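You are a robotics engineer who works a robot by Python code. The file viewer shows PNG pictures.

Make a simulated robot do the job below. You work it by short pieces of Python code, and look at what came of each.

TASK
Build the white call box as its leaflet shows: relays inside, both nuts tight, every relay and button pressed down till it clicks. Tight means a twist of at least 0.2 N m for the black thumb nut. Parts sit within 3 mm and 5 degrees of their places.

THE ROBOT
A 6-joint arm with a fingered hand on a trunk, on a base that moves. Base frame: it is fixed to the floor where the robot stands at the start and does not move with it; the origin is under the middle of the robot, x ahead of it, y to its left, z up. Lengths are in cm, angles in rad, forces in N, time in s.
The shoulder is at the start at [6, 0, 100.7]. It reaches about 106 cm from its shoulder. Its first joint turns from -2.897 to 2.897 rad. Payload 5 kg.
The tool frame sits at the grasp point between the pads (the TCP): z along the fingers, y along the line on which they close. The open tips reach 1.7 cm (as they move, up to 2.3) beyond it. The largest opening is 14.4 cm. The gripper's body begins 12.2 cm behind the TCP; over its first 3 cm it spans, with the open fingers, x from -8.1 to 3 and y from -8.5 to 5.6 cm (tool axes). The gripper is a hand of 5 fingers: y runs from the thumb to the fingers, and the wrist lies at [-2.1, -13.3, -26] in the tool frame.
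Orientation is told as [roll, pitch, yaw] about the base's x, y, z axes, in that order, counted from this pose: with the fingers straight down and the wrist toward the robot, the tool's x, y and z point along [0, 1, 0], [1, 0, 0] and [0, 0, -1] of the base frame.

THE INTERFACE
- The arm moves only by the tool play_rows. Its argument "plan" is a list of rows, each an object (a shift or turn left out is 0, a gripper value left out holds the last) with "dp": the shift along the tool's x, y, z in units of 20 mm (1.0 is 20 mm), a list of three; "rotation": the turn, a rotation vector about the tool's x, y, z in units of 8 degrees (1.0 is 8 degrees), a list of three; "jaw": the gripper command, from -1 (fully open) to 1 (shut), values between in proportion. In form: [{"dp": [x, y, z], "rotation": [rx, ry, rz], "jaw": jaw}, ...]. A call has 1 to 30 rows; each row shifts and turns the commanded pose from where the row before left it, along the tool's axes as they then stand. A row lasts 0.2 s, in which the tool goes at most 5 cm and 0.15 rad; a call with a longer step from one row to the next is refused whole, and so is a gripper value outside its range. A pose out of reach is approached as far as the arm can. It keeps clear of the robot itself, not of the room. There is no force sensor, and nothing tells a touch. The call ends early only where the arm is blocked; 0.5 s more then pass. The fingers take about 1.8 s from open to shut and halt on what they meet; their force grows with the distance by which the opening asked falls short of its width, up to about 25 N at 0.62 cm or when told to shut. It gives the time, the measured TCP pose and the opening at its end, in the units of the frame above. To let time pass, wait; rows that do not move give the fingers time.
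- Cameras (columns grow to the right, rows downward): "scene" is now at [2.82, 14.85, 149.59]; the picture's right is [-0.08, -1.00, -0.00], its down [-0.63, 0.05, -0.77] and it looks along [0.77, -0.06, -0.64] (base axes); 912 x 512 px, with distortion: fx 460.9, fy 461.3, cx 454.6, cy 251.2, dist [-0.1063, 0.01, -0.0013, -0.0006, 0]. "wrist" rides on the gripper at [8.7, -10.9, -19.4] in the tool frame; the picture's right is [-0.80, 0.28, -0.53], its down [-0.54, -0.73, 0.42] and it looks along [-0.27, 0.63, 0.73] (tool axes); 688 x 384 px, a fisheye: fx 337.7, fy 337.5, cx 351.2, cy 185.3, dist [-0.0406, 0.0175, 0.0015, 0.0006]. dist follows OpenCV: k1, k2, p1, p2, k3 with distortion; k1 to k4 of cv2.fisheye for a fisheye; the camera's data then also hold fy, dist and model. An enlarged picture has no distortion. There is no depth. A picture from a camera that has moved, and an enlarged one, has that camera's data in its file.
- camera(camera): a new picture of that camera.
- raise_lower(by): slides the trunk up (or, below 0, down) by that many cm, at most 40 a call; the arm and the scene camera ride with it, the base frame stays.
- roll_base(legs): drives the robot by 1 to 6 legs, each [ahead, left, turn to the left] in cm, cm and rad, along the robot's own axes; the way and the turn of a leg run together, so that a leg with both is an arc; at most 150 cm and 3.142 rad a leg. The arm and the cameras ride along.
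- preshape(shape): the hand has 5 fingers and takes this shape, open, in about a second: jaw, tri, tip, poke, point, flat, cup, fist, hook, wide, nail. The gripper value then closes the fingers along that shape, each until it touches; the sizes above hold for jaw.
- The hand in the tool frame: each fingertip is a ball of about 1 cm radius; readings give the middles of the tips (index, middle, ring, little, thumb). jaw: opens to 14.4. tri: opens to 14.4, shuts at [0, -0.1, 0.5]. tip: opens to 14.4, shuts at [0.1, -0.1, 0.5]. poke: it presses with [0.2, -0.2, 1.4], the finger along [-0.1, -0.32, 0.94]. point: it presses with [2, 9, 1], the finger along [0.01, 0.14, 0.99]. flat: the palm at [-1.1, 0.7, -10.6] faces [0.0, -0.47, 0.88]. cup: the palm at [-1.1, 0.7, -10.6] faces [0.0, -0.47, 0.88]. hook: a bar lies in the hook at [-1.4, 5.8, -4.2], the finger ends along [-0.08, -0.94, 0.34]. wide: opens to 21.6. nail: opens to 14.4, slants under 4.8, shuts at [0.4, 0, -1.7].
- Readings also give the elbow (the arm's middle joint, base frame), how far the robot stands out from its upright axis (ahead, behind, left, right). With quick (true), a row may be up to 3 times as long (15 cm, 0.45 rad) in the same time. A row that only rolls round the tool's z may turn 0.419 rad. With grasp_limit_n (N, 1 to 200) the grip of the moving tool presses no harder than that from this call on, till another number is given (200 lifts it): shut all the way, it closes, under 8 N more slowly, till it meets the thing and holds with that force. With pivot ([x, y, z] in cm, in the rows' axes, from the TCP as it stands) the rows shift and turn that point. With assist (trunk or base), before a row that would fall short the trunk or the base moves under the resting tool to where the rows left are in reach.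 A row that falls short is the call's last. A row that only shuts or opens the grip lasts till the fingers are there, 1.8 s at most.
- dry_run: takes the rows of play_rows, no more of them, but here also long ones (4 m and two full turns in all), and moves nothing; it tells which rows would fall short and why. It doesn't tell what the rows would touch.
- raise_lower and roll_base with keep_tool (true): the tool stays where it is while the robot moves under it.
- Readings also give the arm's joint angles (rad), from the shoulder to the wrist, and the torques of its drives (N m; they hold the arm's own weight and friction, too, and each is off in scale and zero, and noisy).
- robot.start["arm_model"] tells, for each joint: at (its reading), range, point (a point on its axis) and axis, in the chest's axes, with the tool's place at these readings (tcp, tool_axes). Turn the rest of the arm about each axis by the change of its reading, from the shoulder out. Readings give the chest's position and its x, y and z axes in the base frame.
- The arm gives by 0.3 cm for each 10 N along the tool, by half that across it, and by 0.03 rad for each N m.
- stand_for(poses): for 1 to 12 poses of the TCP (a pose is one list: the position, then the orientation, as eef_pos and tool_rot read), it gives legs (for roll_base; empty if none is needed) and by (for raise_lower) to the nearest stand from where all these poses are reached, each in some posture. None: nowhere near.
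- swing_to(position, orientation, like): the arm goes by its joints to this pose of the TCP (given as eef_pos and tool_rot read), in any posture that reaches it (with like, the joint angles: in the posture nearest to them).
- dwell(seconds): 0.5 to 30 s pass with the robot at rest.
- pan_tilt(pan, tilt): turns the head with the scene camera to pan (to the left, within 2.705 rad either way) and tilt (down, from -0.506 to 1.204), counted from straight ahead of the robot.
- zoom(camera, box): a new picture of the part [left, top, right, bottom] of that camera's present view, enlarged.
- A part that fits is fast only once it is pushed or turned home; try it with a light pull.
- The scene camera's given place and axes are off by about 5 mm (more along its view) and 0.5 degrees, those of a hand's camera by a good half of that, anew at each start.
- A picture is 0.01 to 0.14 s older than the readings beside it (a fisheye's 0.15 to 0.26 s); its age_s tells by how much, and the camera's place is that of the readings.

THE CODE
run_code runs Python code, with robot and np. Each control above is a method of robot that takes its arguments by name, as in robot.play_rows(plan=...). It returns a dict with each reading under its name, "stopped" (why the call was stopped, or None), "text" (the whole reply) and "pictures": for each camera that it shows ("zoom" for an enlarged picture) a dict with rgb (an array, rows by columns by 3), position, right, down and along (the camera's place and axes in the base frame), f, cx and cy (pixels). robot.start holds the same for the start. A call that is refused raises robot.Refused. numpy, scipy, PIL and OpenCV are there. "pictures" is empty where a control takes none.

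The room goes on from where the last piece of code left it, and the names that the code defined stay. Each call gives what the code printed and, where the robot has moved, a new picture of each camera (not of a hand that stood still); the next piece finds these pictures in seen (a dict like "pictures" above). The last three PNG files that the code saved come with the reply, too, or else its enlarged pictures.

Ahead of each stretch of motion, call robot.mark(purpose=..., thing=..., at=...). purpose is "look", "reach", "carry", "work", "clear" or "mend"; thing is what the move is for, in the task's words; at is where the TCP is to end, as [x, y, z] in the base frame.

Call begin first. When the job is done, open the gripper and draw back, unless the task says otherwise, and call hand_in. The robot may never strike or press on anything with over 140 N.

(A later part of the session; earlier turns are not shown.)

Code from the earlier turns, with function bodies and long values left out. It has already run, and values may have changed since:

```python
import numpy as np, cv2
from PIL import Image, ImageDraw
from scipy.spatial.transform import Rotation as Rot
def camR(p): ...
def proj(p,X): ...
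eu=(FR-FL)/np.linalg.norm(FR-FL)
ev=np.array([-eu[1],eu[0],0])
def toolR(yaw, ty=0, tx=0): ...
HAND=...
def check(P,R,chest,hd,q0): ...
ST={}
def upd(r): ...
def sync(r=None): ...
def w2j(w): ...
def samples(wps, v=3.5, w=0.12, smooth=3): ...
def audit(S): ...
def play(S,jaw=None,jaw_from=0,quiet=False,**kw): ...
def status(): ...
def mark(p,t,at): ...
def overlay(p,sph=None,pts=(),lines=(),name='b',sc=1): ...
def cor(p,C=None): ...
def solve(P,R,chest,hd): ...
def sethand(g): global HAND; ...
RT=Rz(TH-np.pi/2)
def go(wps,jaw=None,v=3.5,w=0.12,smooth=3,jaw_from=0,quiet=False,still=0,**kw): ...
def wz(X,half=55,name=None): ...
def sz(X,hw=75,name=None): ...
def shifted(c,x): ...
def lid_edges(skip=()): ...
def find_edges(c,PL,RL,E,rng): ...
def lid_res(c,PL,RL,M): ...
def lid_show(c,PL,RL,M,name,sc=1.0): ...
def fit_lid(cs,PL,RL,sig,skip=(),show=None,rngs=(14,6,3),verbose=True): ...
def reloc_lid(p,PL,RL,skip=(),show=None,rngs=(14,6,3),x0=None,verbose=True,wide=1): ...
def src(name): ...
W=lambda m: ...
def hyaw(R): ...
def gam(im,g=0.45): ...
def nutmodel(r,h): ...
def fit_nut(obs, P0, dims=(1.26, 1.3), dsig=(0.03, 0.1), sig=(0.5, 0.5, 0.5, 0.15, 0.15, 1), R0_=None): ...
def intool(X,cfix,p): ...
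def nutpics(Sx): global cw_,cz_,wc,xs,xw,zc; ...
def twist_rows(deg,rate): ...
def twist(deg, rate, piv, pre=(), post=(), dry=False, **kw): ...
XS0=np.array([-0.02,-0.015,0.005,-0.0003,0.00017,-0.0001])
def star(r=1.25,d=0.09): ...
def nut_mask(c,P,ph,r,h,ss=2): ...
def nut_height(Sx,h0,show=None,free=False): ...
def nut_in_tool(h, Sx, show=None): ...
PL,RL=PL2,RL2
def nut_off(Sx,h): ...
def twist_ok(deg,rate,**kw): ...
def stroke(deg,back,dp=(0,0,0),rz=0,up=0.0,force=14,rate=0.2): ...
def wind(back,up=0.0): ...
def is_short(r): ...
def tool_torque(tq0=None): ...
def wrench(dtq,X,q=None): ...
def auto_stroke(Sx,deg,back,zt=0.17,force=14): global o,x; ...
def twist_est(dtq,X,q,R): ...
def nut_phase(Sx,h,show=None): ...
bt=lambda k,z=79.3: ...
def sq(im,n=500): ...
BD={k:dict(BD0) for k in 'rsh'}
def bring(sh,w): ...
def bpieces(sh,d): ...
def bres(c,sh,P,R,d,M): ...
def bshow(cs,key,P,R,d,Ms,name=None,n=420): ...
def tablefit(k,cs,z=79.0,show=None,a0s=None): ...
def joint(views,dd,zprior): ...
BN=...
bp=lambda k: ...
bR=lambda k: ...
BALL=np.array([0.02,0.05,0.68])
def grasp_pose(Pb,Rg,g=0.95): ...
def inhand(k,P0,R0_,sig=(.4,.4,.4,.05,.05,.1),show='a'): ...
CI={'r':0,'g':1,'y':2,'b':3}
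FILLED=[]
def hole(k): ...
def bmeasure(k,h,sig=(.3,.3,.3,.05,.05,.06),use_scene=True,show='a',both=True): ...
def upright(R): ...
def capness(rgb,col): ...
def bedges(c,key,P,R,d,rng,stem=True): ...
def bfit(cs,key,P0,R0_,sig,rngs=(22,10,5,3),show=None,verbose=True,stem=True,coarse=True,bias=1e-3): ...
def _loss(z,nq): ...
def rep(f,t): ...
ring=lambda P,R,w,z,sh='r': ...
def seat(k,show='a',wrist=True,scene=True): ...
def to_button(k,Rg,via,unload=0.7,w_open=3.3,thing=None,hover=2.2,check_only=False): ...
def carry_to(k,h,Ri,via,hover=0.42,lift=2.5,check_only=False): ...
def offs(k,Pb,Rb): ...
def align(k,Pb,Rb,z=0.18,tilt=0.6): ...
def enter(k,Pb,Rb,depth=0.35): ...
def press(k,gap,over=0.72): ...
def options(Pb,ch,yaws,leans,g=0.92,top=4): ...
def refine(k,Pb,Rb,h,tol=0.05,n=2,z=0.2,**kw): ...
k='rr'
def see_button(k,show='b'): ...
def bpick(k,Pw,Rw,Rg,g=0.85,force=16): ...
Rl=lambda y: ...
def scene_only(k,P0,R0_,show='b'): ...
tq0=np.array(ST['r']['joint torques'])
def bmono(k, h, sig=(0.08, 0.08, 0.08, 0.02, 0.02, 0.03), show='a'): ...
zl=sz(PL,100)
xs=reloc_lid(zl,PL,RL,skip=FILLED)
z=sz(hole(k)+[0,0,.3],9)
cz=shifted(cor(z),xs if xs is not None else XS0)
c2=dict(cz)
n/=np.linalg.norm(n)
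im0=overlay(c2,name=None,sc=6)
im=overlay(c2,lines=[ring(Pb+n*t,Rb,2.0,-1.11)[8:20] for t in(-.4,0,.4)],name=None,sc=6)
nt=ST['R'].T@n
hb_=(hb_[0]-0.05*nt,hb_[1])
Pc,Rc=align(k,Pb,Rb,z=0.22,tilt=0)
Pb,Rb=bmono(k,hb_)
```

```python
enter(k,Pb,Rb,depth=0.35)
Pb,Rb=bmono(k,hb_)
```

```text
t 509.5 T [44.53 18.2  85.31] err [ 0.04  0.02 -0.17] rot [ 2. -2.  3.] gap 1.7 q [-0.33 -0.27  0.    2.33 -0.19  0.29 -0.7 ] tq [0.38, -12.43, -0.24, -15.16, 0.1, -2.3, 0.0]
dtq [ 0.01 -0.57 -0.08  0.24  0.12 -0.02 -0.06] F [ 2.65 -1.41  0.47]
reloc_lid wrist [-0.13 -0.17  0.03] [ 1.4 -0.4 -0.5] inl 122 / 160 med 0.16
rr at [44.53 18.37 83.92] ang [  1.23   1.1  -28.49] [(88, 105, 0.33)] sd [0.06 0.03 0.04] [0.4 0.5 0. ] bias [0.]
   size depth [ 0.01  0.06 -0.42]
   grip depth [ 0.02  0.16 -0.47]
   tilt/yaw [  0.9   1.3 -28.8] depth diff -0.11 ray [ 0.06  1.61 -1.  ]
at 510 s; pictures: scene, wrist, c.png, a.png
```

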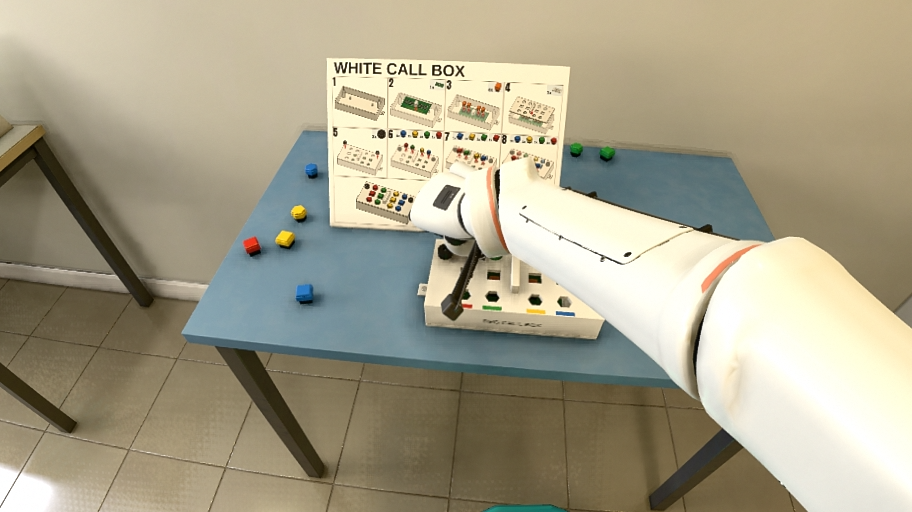

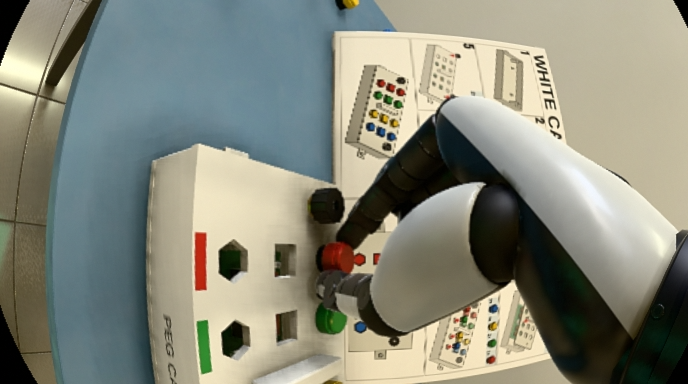

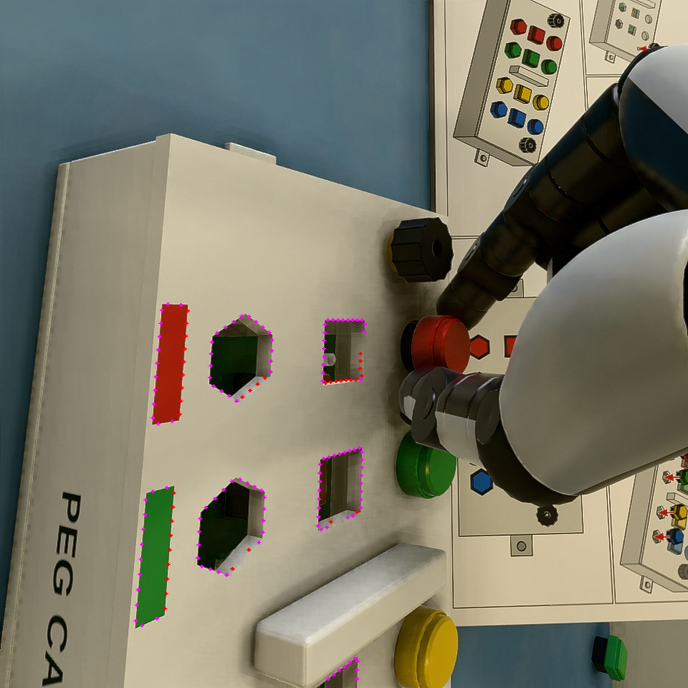

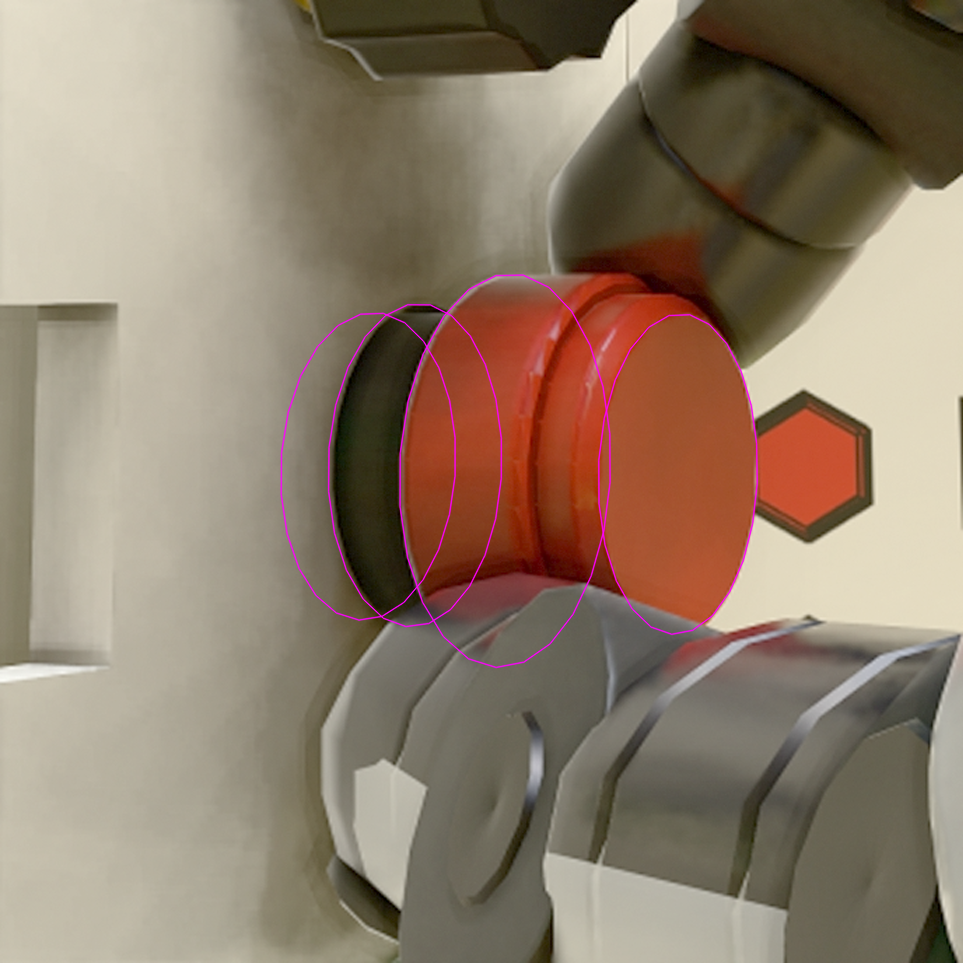

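```python
def press(k,gap,over=0.72,scene=True):
    mark('work',BN[k],ST['P']-[0,0,gap])
    go([(ST['cP']+[0,0,-gap-over],None,0.35)],still=2)
    dt=np.array(ST['r']['joint torques'])-tq0;w,_,_=wrench(dt,hole(k));print('F',RT.T@w[:3],ST['r']['fingertips'][0],ST['r']['fingertips'][4])
    seat(k,scene=scene)
press(k,0.72,0.6,scene=False)
wq=wz(hole(k)+[0,0,.6],50,None);Image.fromarray(gam(wq['rgb'],.6)).save('b.png')
```

```text
t 511.2 T [44.55 18.49 85.08] err [0.31 0.11 0.92] rot [ 11. -21.  -5.] gap 1.59 q [-0.34 -0.27  0.    2.34 -0.28  0.25 -0.59] tq [-1.65, -3.22, -0.23, -5.16, 0.92, 1.02, 0.4]
F [ -1.35  -2.87 -15.73] [0.13, 1.49, 0.54] [-0.23, -1.9, 0.25]
rr wrist gap under cap -0.08 19
at 511 s; pictures: scene, wrist, a.png, b.png
```

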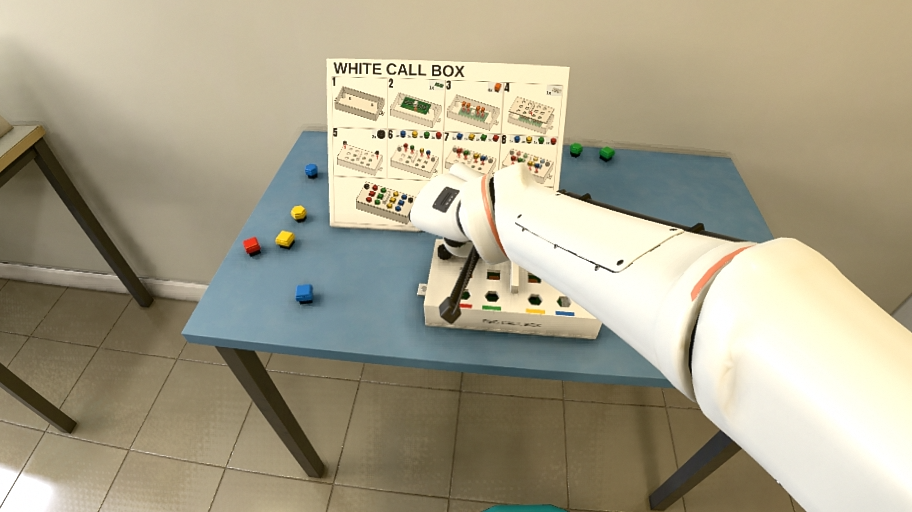

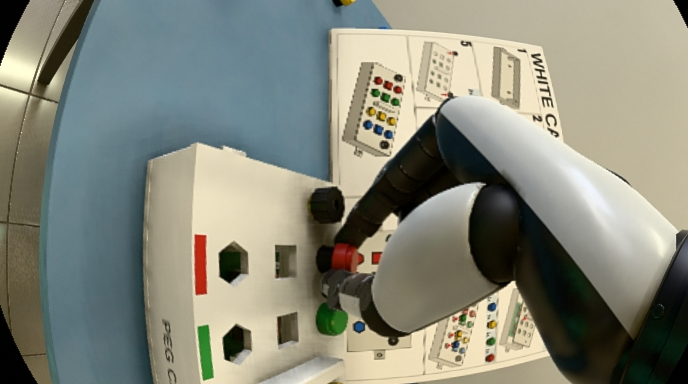

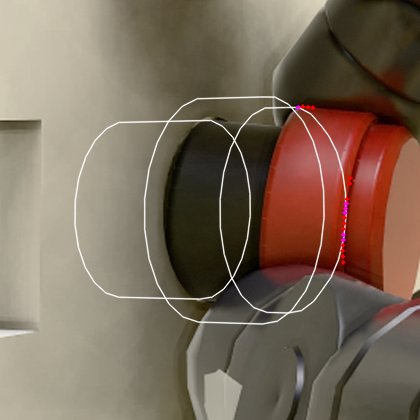

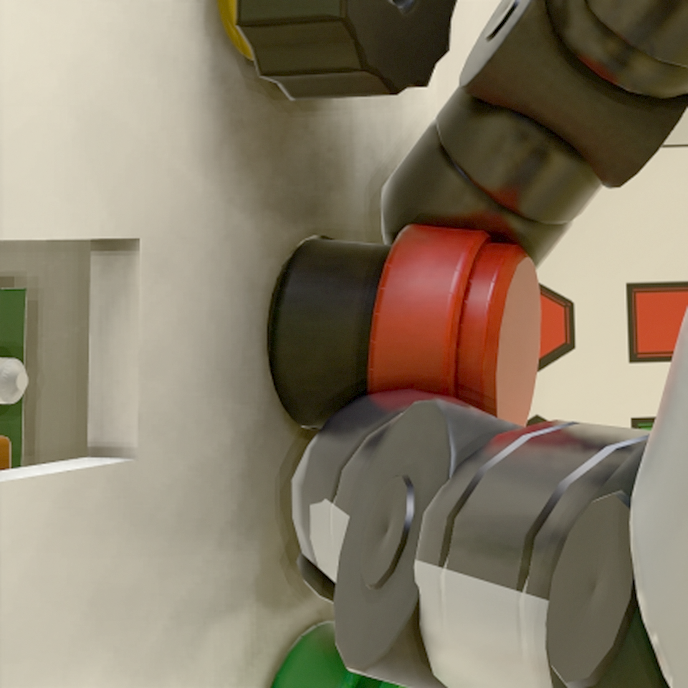

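```python
def btilt(k,P0,R0_,show='a',sig=(.25,.25,.25,.15,.15,.03)):
    wl=wz(PL*0.45+0.55*hole(k),150);xw=reloc_lid(wl,PL,RL,skip=FILLED)
    w=wz(P0,36);cw=shifted(cor(w),xw)
    f=bfit([cw],k,P0,R0_,sig,coarse=False,rngs=(22,12,6,3),stem=False)
    print('  stem end',np.round(offs(k,f[0],f[1]),3),'axis',np.round(RL.T@f[1][:,2],3),'in tool',intool(f[0],cw,w))
    c2=dict(cw);c2['rgb']=gam(cw['rgb'],.6)
    overlay(c2,lines=[ring(hole(k),RL,2.08,0,k[1]),ring(f[0],f[1],2.0,-1.11,k[1]),ring(f[0],f[1],2.5,0,k[1]),ring(f[0],f[1],1.98,1.303,k[1])],name=show,sc=1.2)
    return f[0],f[1]
Rt=Rot.from_rotvec(RT@np.array([-.24,.1,0])).as_matrix()@RT
Pb,Rb=btilt(k,hole(k)+[0,0,-.25]+1.11*Rt[:,2],Rt,show='b')
mark('mend',BN[k],ST['P'])
go([(ST['cP']+[0,0,0.95],None,0.4)],still=3)
dt=np.array(ST['r']['joint torques'])-tq0;print(dt,ST['r']['fingertips'])
Pb,Rb=btilt(k,Pb,Rb)
```

```text
reloc_lid wrist [-0.15 -0.08  0.04] [-0.3  1.2 -0.2] inl 117 / 154 med 0.16
rr at [44.61 18.64 84.14] ang [-13.33   5.64   0.01] [(67, 85, 0.36)] sd [0.16 0.06 0.09] [0.4 0.6 0. ] bias [0.]
  stem end [ 0.    0.05 -0.16] axis [0.1  0.23 0.97] in tool [ 0.23 -0.05  0.82]
t 512.9 T [44.51 18.28 85.21] err [0.1  0.07 0.1 ] rot [ 3. -5. -5.] gap 1.49 q [-0.34 -0.27  0.    2.33 -0.25  0.28 -0.63] tq [-0.48, -10.96, -0.31, -12.86, 0.15, -1.72, -0.02]
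[-0.85  0.9  -0.15  2.54  0.17  0.56 -0.08] [[0.1, 1.38, 0.56], [-1.23, -0.35, -8.3], [-3.64, -0.58, -9.33], [-5.25, -0.78, -9.96], [-0.12, -1.89, 0.28]]
reloc_lid wrist [ 0.   -0.21  0.13] [-0.1  2.9  0.4] inl 116 / 159 med 0.2
rr at [44.73 18.66 84.33] ang [-17.08   7.69   0.06] [(52, 72, 0.47)] sd [0.28 0.11 0.16] [0.5 0.8 0. ] bias [0.]
  stem end [ 0.07 -0.01  0.06] axis [0.13 0.29 0.95] in tool [ 0.06 -0.24  1.  ]
at 513 s; pictures: scene, wrist, b.png, a.png
```

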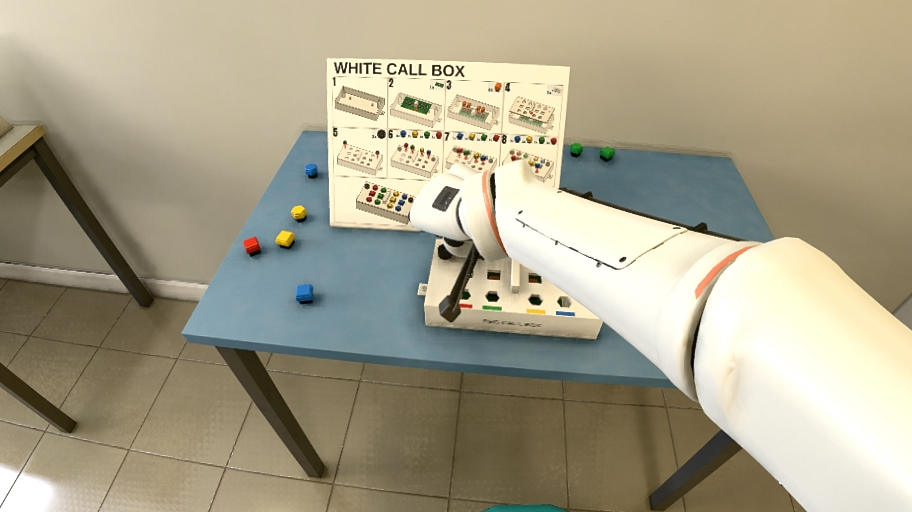

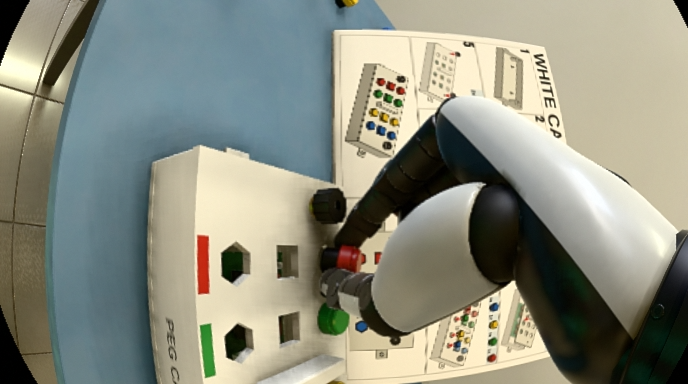

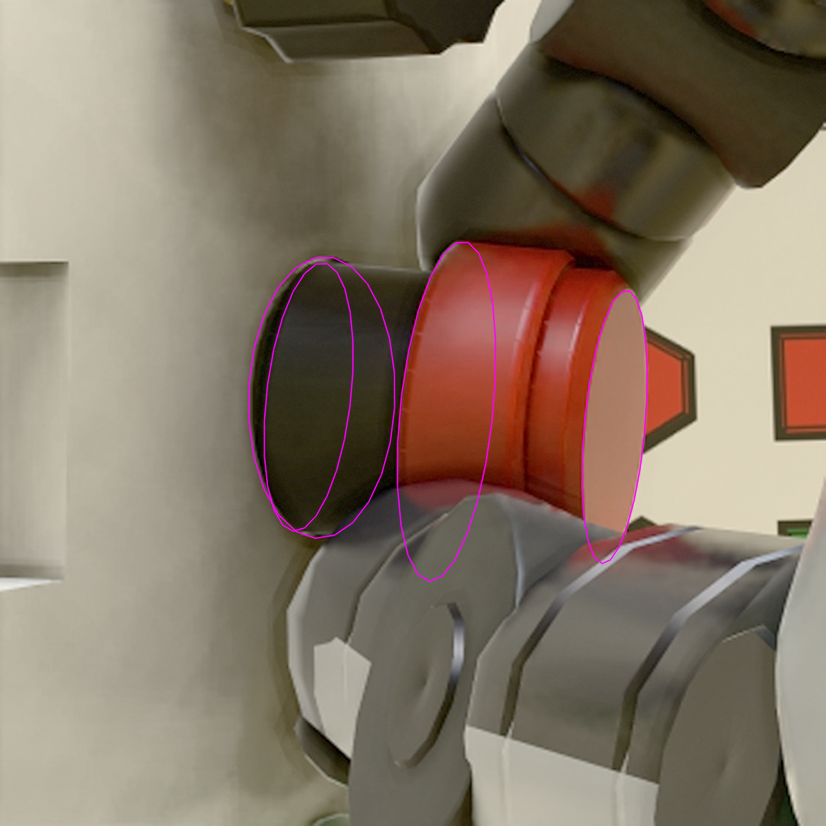

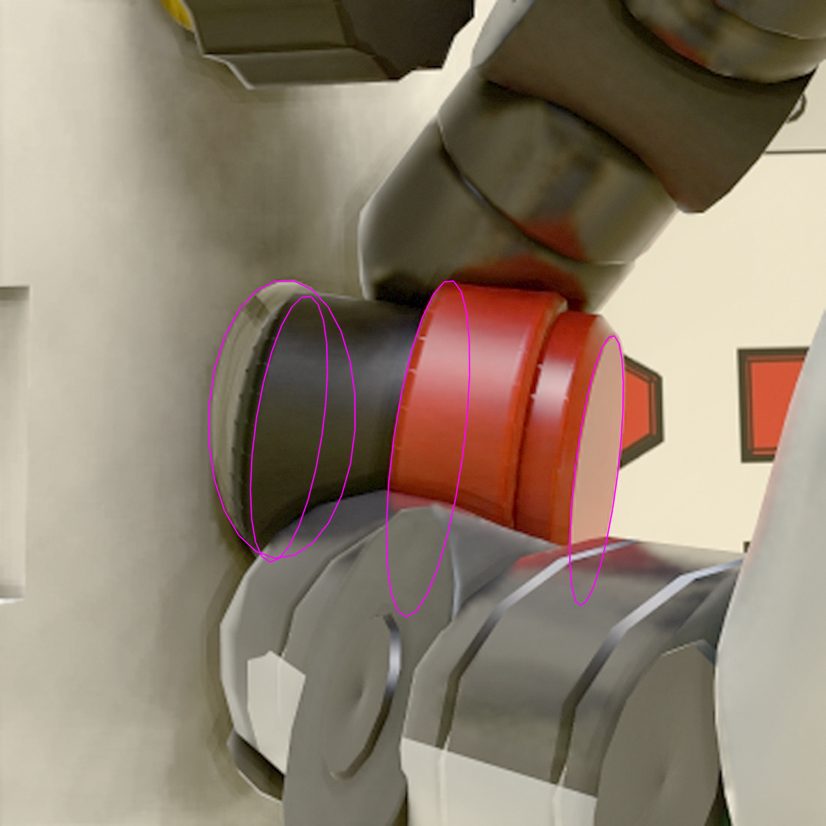

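```python
rows=[dict(dp=list(map(float,ST['cR'].T@(np.array([0,0,0.08])-0.08*ev)/2)))]+[dict(jaw=w2j(w_)) for w_ in(2.3,2.8,3.3)]+[dict(dp=[0,0,0])]*2
r=robot.play_rows(plan=rows);upd(r);ST['cP']=ST['cP']+np.array([0,0,0.08])-0.08*ev;status();print(r['fingertips'])
wq=wz(hole(k)+[0,0,.6],50,None);Image.fromarray(gam(wq['rgb'],.6)).save('b.png')
```

```text
t 515.2 T [44.54 17.91 85.27] err [-0.16 -0.07  0.08] rot [-2.  0. -5.] gap 3.14 q [-0.34 -0.28  0.    2.33 -0.26  0.29 -0.62] tq [0.88, -10.19, -0.2, -13.69, -0.15, -2.07, 0.03]
[[0.08, 2.69, 0.57], [-1.25, -0.48, -6.79], [-3.45, -0.99, -7.8], [-5.16, -1.15, -8.79], [-0.04, -2.8, 0.44]]
at 515 s; pictures: scene, wrist, b.png
```

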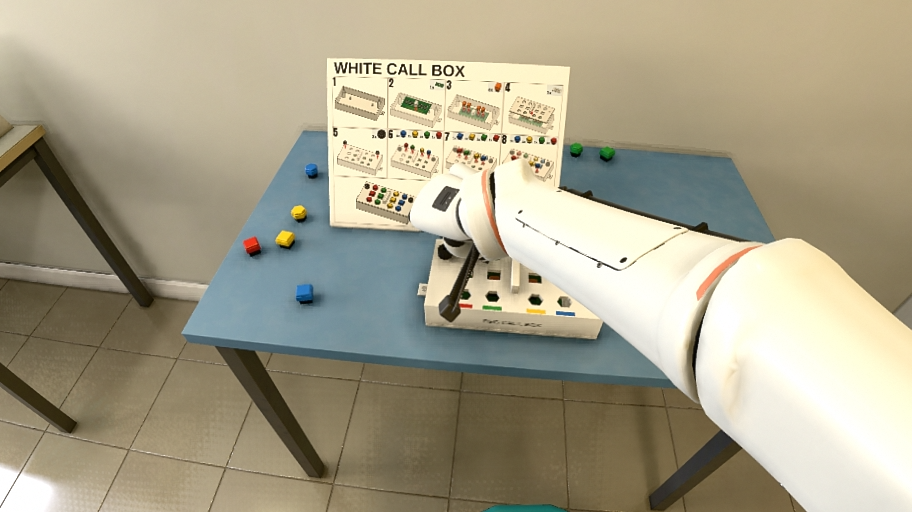

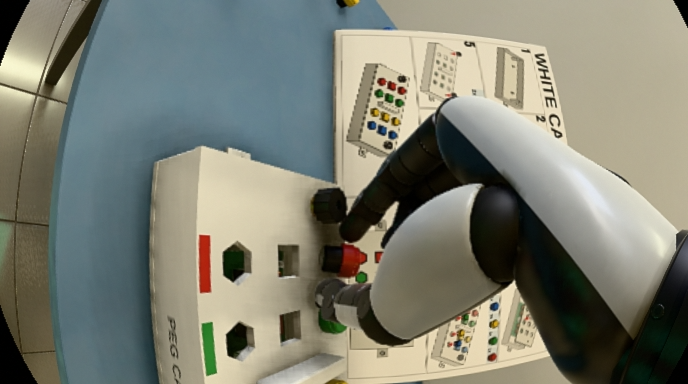

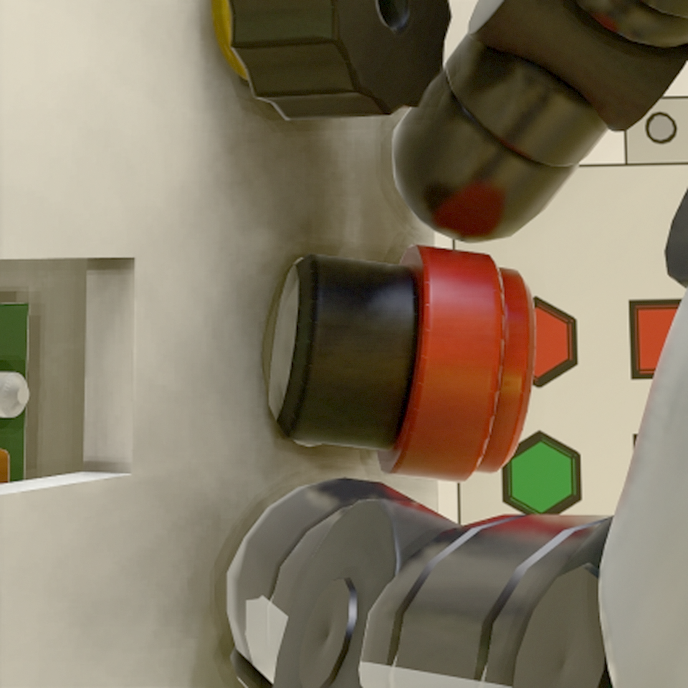

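```python
best_=None
wl=wz(PL*0.45+0.55*hole(k),150);xw=reloc_lid(wl,PL,RL,skip=FILLED)
w=wz(hole(k)+[0,0,1.0]+0.8*ev,40);cw=shifted(cor(w),xw)
for t in (0.6,0.75,0.9):
    Rt=Rot.from_rotvec(RT@np.array([-t,.1,0])).as_matrix()@RT;P0=hole(k)+[0,0,.15]+0.1*ev+1.11*Rt[:,2]
    f=bfit([cw],k,P0,Rt,(.4,.4,.4,.3,.3,.01),coarse=False,rngs=(30,20,12,6,3))
    e=bres(cw,'r',f[0],f[1],BD['r'],f[2][0]);sc_=(abs(e)<1.5).sum()
    if best_ is None or sc_>best_[0]: best_=(sc_,f)
f=best_[1];Pb,Rb=f[0],f[1]
print('stem end',offs(k,Pb,Rb),'axis',RL.T@Rb[:,2],'tilt',np.degrees(np.arccos(Rb[2,2])))
al=(Pb+np.concatenate(bpieces('r',BD['r']))@Rb.T-hole(k))@RL;n1=len(bpieces('r',BD['r'])[0]);print('lowest bezel pt',al[:n1][al[:n1,2].argmin()],'lowest stem pt',al[al[:,2].argmin()])
c2=dict(cw);c2['rgb']=gam(cw['rgb'],.6)
overlay(c2,lines=[ring(hole(k),RL,2.08,0,k[1]),ring(f[0],f[1],2.0,-1.11,k[1]),ring(f[0],f[1],2.5,0,k[1]),ring(f[0],f[1],1.98,1.303,k[1])],name='a',sc=1.3)
zs_=sz(hole(k)+[0,0,1],30,'b');print(w['age_s'])
```

```text
reloc_lid wrist [-0.1  -0.26 -0.03] [-0.2  1.1  0.6] inl 121 / 162 med 0.18
rr at [44.63 18.98 83.99] ang [-39.38   8.03   0.45] [(88, 124, 0.71)] sd [0.06 0.02 0.03] [0.3 0.5 0. ] bias [0.]
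rr at [44.63 18.98 83.99] ang [-39.44   8.32   1.21] [(84, 124, 0.72)] sd [0.06 0.02 0.03] [0.4 0.5 0. ] bias [0.]
rr at [44.63 19.   83.98] ang [-39.48   8.65   2.06] [(86, 124, 0.75)] sd [0.06 0.02 0.03] [0.4 0.5 0. ] bias [0.]
stem end [-0.02 -0.06 -0.09] axis [0.13 0.63 0.76] tilt 40.31088178645805
lowest bezel pt [ 0.21  1.6  -0.05] lowest stem pt [ 0.05  0.71 -0.74]
0.253
at 515 s; pictures: a.png, b.png
```

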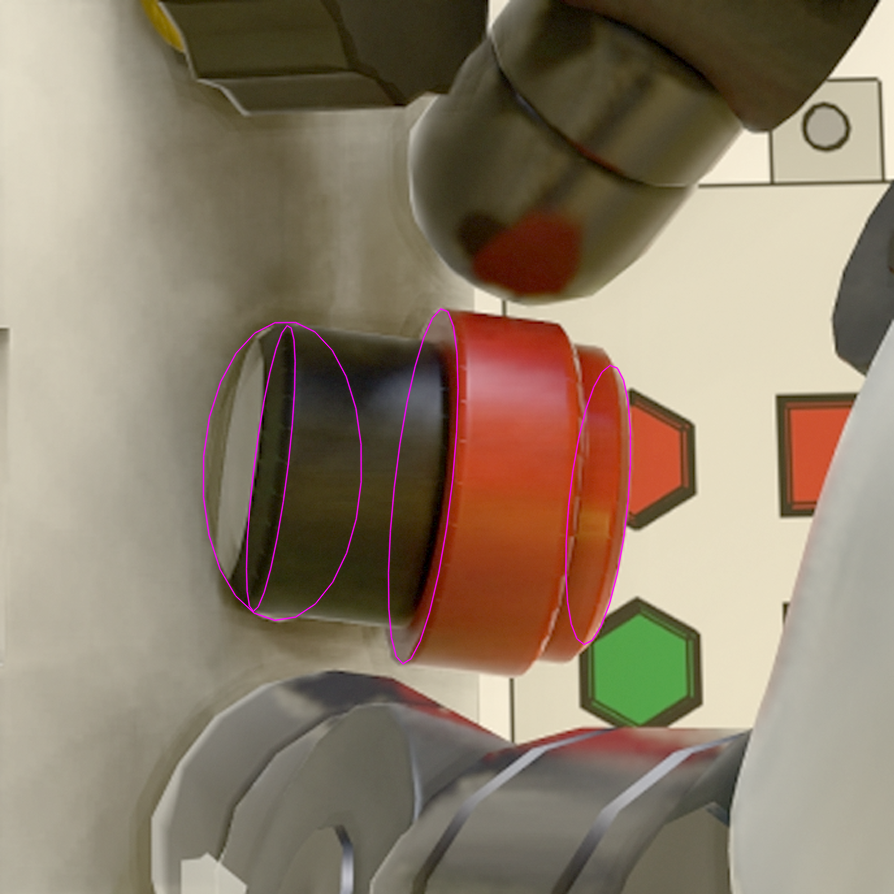

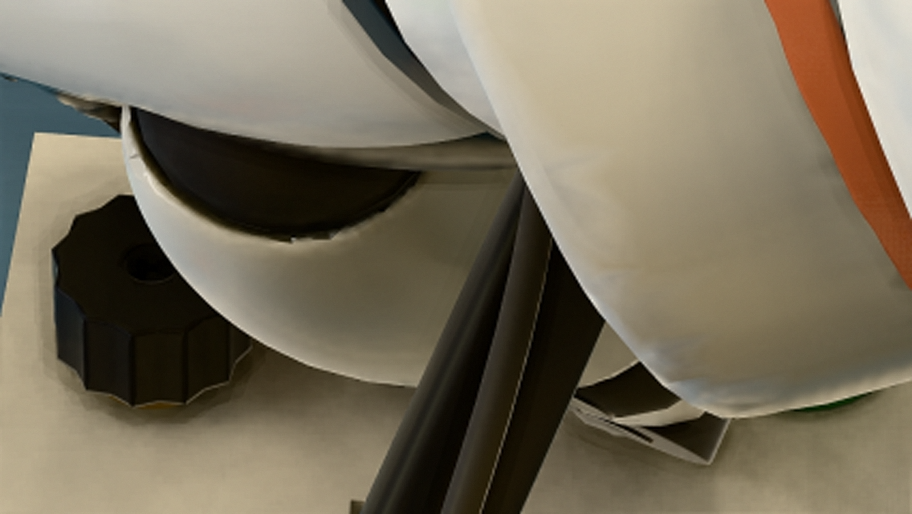

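```python
nray=RT@np.array([0.06,1.61,-1]);Pb2=Pb-0.08*nray;axb=Rb[:,2]
print('underside',RL.T@(Pb2-PL),'pinch centre',RL.T@(Pb2+1.0*axb-PL))
sethand(3.4)
for yaw in (80,88):
  for l in (0.3,0.4,0.5,0.6):
    R=toolR(np.radians(yaw),l);P=Pb2+1.0*axb-R@BALL;q=solve(P,R,ST['chest'],ST['hd']);c=check(P,R,ST['chest'],ST['hd'],q)
    low=min([((P+R@np.array(cc))[2]-rr-PL[2],i) for i,(cc,rr) in enumerate(HAND) if i not in(12,13)])
    print(yaw,l,c['leaf'],c['m'],c['q'],np.round(low,1))
for l in (-.1,-.2,-.3):
    R=toolR(np.radians(58),l);P=hole(k)+[0,0,3];q=solve(P,R,ST['chest'],ST['hd']);print(l,q)
```

```text
underside [-7.38  4.81  0.84] pinch centre [-7.25  5.45  1.6 ]
80 0.3 (np.float64(4.4), 'hand18') 0.99 [ 0.03  0.36  0.    1.57  0.21  1.65 -1.93] [ 2.9 14. ]
80 0.4 (np.float64(3.5), 'hand8') 1.07 [ 0.04  0.43  0.    1.5   0.17  1.77 -1.93] [ 2.9 14. ]
80 0.5 (np.float64(2.3), 'hand8') 0.97 [ 0.05  0.51  0.    1.42  0.13  1.89 -1.93] [ 2.8 14. ]
80 0.6 (np.float64(1.2), 'hand8') 0.86 [ 0.06  0.58  0.    1.34  0.09  2.01 -1.93] [ 2.6 21. ]
88 0.3 (np.float64(4.6), 'hand18') 0.94 [ 0.01  0.42  0.    1.49  0.13  1.78 -2.06] [ 2.9 14. ]
88 0.4 (np.float64(3.7), 'hand8') 0.95 [ 0.02  0.49  0.    1.41  0.08  1.9  -2.06] [ 2.9 14. ]
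88 0.5 (np.float64(2.5), 'hand8') 0.84 [ 0.02  0.57  0.    1.32  0.02  2.03 -2.06] [ 2.8 14. ]
88 0.6 (np.float64(1.4), 'hand8') 0.71 [ 0.03  0.65  0.    1.23 -0.04  2.16 -2.07] [ 2.6 21. ]
-0.1 [-0.09 -0.08  0.    2.05  0.38  0.87 -1.45]
-0.2 [-0.14 -0.13  0.    2.1   0.35  0.75 -1.39]
-0.3 [-0.19 -0.18  0.    2.16  0.29  0.62 -1.3 ]
at 515 s; pictures: none, as the robot has not moved
```

```python
Rg=toolR(np.radians(86),0.45);Pg=Pb2+1.0*axb-Rg@BALL
mark('mend',BN[k],Pg);sync();P0=ST['cP']
S=samples([(P0+[0,0,3.0],None,1.0),(Pg+[0,0,3.2],Rg),(Pg+[0,0,2.3],Rg,0.8)]);print(audit(S))
play(S+[S[-1]]*3)
def bfree(k,P0,R0_,sig=(.3,.3,.3,.1,.1,.01),show='a',rngs=(22,12,6,3)):
    wl=wz(PL*0.5+0.5*hole(k),150);xw=reloc_lid(wl,PL,RL,skip=FILLED+[(k[1],CI[k[0]])]);w=wz(P0,36);cw=shifted(cor(w),xw)
    zl=sz(PL,100);xs=reloc_lid(zl,PL,RL,skip=FILLED+[(k[1],CI[k[0]])]);cz=shifted(cor(sz(P0,16)),xs)
    f=bfit([cw,cz],k,P0,R0_,sig,coarse=False,rngs=rngs,show=show)
    Q=camR(cor(w))@camR(cw).T;Pk=cor(w)['position']+Q@(f[0]-cw['position'])
    print('underside',RL.T@(f[0]-PL),'axis',RL.T@f[1][:,2],'tilt',np.degrees(np.arccos(f[1][2,2])))
    return f[0],f[1],Pk,Q@f[1]
Pb,Rb,Pk,Rk=bfree(k,Pb2,Rb)
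```

```text
{'e': np.float64(0.0), 'm': np.float64(0.24), 'q5': np.float64(0.3), 'dq': np.float64(0.27), 'leaf': (np.float64(4.2), 'hand8'), 'wall': (np.float64(25.9), 'wrist'), 'q': array([ 0.03,  0.5 ,  0.  ,  1.35,  0.05,  1.98, -2.02]), 'n': 16}
t 519.1 T [44.81 20.02 87.56] err [ 0.2   0.09 -0.17] rot [ 2. -2.  7.] gap 3.14 q [ 0.03  0.5   0.    1.36  0.05  1.98 -2.03] tq [0.15, -26.82, -0.19, -12.29, 2.39, 2.13, -0.13]
reloc_lid wrist [0.29 0.01 0.15] [ 0.1 -1.  -0.2] inl 224 / 237 med 0.16
reloc_lid scene [-0.05  0.03 -0.01] [0.5 0.2 0.9] inl 274 / 312 med 0.18
rr at [44.62 18.77 84.06] ang [-40.79   8.92   1.31] [(107, 153, 0.61), (125, 166, 0.44)] sd [0. 0. 0.] [0.2 0.1 0. ] bias [-0.  0.]
underside [-7.39  4.73  0.83] axis [0.14 0.65 0.75] tilt 41.74772629844528
at 519 s; pictures: scene, wrist, a.png
```

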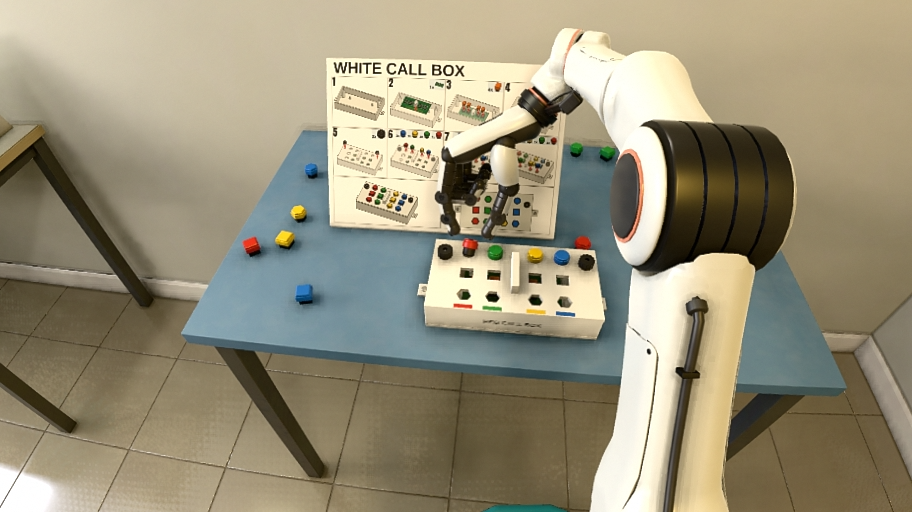

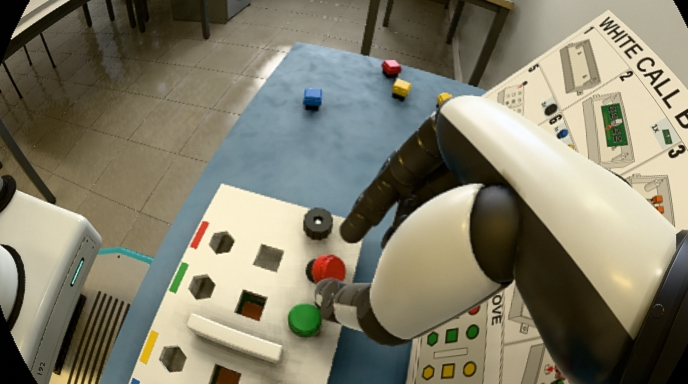

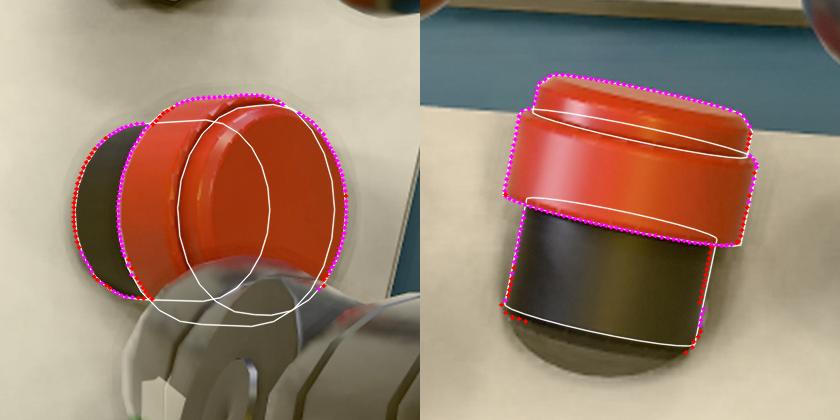

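```python
def regrip_pose(P,R,phi=np.radians(16),al=0.27,s=1.02,off=0.08):
    a=R[:,2];e1=np.cross(a,[0,0,1.]);e1/=np.linalg.norm(e1);e1*=np.sign(e1@eu);e2=np.cross(e1,a);e2*=np.sign(e2[2])
    d=e1*np.cos(phi)+e2*np.sin(phi);y=-d;t=np.cross(y,a);t*=np.sign(t[2]);up=a*np.cos(al)+t*np.sin(al)
    z=-up;Rg=np.c_[np.cross(y,z),y,z];return P+s*a+off*y-Rg@BALL,Rg,up
Pg,Rg,up=regrip_pose(Pk,Rk);print(RT.T@Rg,hyaw(Rg))
sync();sethand(3.2)
S=samples([(Pg+up*1.9+[0,0,.3],Rg,1.0),(Pg+up*1.0,Rg,0.6)]);print(audit(S+[(Pg,Rg)]))
play(S+[S[-1]]*3)
Pb,Rb,Pk,Rk=bfree(k,Pb,Rb,sig=(.1,.1,.1,.03,.03,.01),rngs=(10,5,3))
Pg,Rg2,up=regrip_pose(Pk,Rk);print('to go, tool frame',ST['R'].T@(Pg-ST['P']),ST['r']['fingertips'])
wq=wz(Pb+[0,0,.6],55,None);Image.fromarray(gam(wq['rgb'],.7)).save('b.png');zq=sz(Pb+[0,0,.6],26,'c')
```

```text
[[-0.44 -0.9  -0.02]
 [-0.8   0.4  -0.46]
 [ 0.42 -0.18 -0.89]] 66.21031906385656
{'e': np.float64(0.0), 'm': np.float64(0.9), 'q5': np.float64(1.63), 'dq': np.float64(0.13), 'leaf': (np.float64(2.6), 'hand8'), 'wall': (np.float64(25.9), 'wrist'), 'q': array([ 0.01,  0.37,  0.  ,  1.54,  0.13,  1.63, -1.55]), 'n': 9}
t 521.4 T [44.85 19.89 86.3 ] err [-0.1   0.03 -0.09] rot [ 0. -0. -2.] gap 3.14 q [ 0.01  0.38  0.    1.51  0.12  1.66 -1.54] tq [0.29, -25.1, -0.24, -12.96, 2.13, 1.45, -0.17]
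reloc_lid wrist [ 0.12 -0.02  0.03] [7.3 0.2 1.7] inl 163 / 183 med 0.18
reloc_lid scene [-0.05  0.03 -0.01] [0.4 0.2 0.8] inl 276 / 312 med 0.17
rr at [44.62 18.77 84.06] ang [-40.71   9.1    1.39] [(113, 183, 0.89), (126, 164, 0.33)] sd [0. 0. 0.] [0.2 0.2 0. ] bias [-0.  0.]
underside [-7.38  4.73  0.83] axis [0.14 0.65 0.75] tilt 41.712902937341305
to go, tool frame [-0.23 -0.01  0.94] [[-0.04, 2.58, 0.58], [-1.29, -0.55, -6.61], [-3.45, -0.99, -7.8], [-5.11, -1.11, -8.88], [-0.04, -2.8, 0.44]]
at 521 s; pictures: scene, wrist, a.png, b.png, c.png
```

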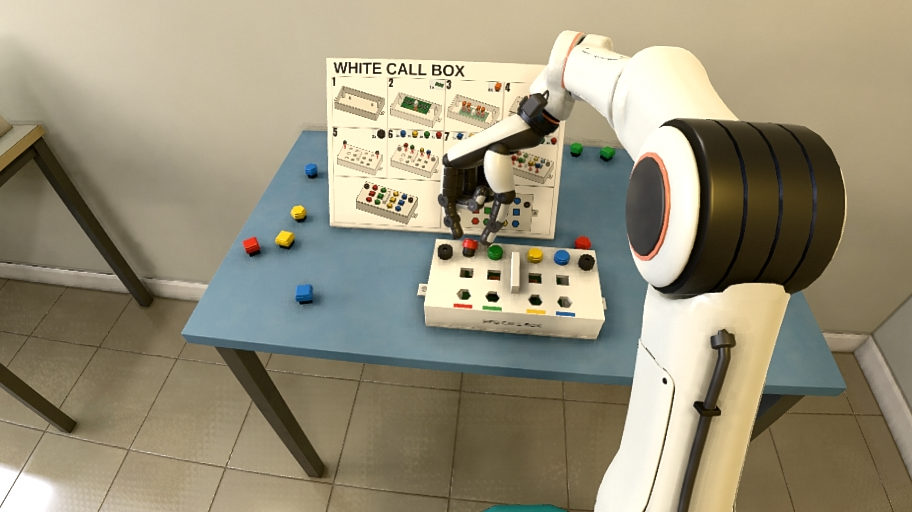

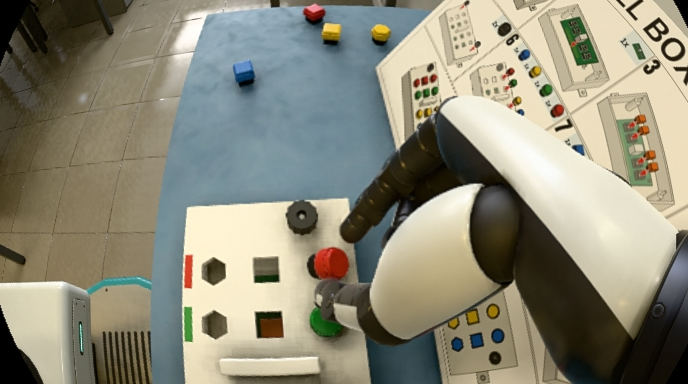

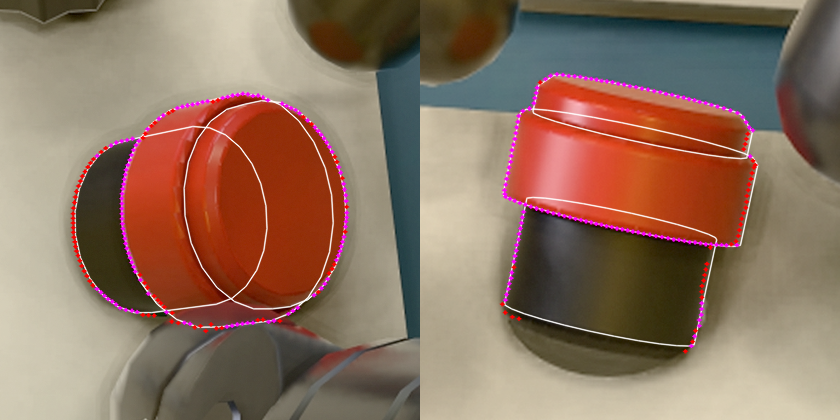

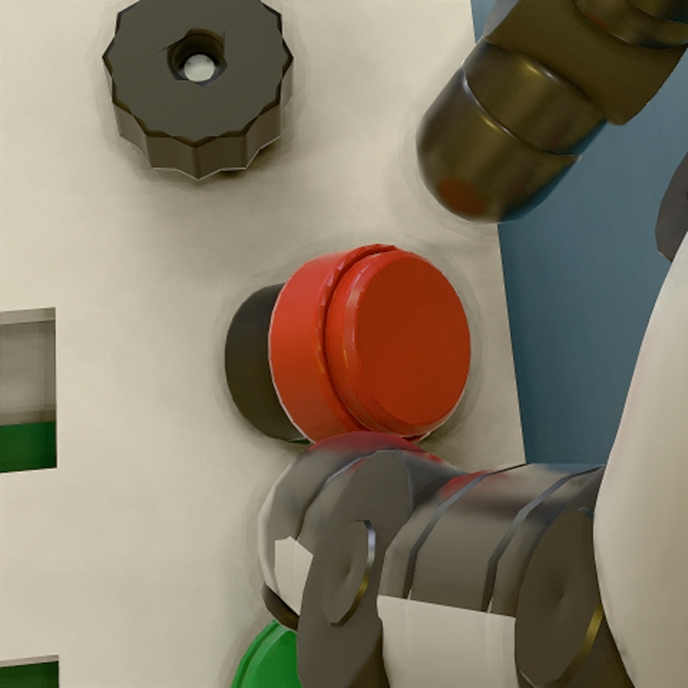

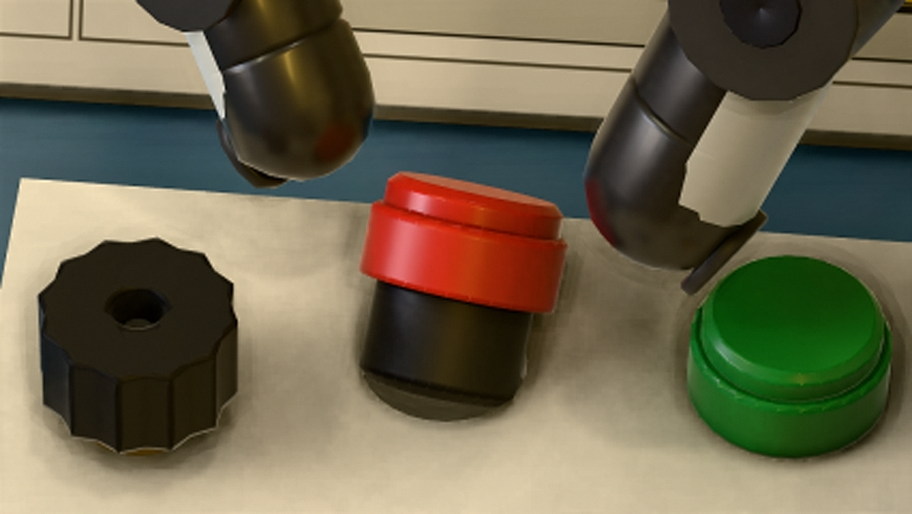

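```python
tqa=np.array(ST['r']['joint torques'])
d=Pg-ST['P'];dt=ST['R'].T@d
go([(ST['cP']+ST['R']@(dt*[1,1,.3]),None,0.3),(ST['cP']+d,None,0.4)],still=3,smooth=1);print(np.array(ST['r']['joint torques'])-tqa)
Pb,Rb,Pk,Rk=bfree(k,Pb,Rb,sig=(.1,.1,.1,.03,.03,.01),rngs=(10,5,3))
Pg,Rg2,up=regrip_pose(Pk,Rk);print('to go, tool frame',ST['R'].T@(Pg-ST['P']),ST['r']['fingertips'])
wq=wz(Pb+[0,0,.6],55,None);Image.fromarray(gam(wq['rgb'],.7)).save('b.png');zq=sz(Pb+[0,0,.6],26,'c')
```

```text
t 522.7 T [44.95 19.85 85.6 ] err [0.09 0.09 0.14] rot [ 2. -3. -5.] gap 3.25 q [ 0.02  0.38  0.    1.53  0.13  1.63 -1.55] tq [0.05, -22.04, -0.24, -10.78, 1.19, 1.11, -0.24]
[-0.24  3.06  0.    2.18 -0.94 -0.34 -0.07]
reloc_lid wrist [ 0.06 -0.02  0.  ] [ 7.  -0.5  0.6] inl 157 / 181 med 0.18
reloc_lid scene [-0.04  0.03 -0.  ] [0.6 0.1 0.9] inl 267 / 312 med 0.19
rr at [44.61 18.77 84.06] ang [-40.84   9.01   1.34] [(105, 176, 0.91), (118, 161, 0.27)] sd [0. 0. 0.] [0.2 0.2 0. ] bias [-0.  0.]
underside [-7.4   4.73  0.83] axis [0.14 0.65 0.75] tilt 41.81789342003104
to go, tool frame [0.02 0.02 0.28] [[0.14, 2.56, 0.65], [-1.22, -0.42, -6.7], [-3.45, -0.99, -7.8], [-5.14, -1.18, -8.79], [0.14, -2.54, 0.38]]
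at 529 s; pictures: scene, wrist, a.png, b.png, c.png
```

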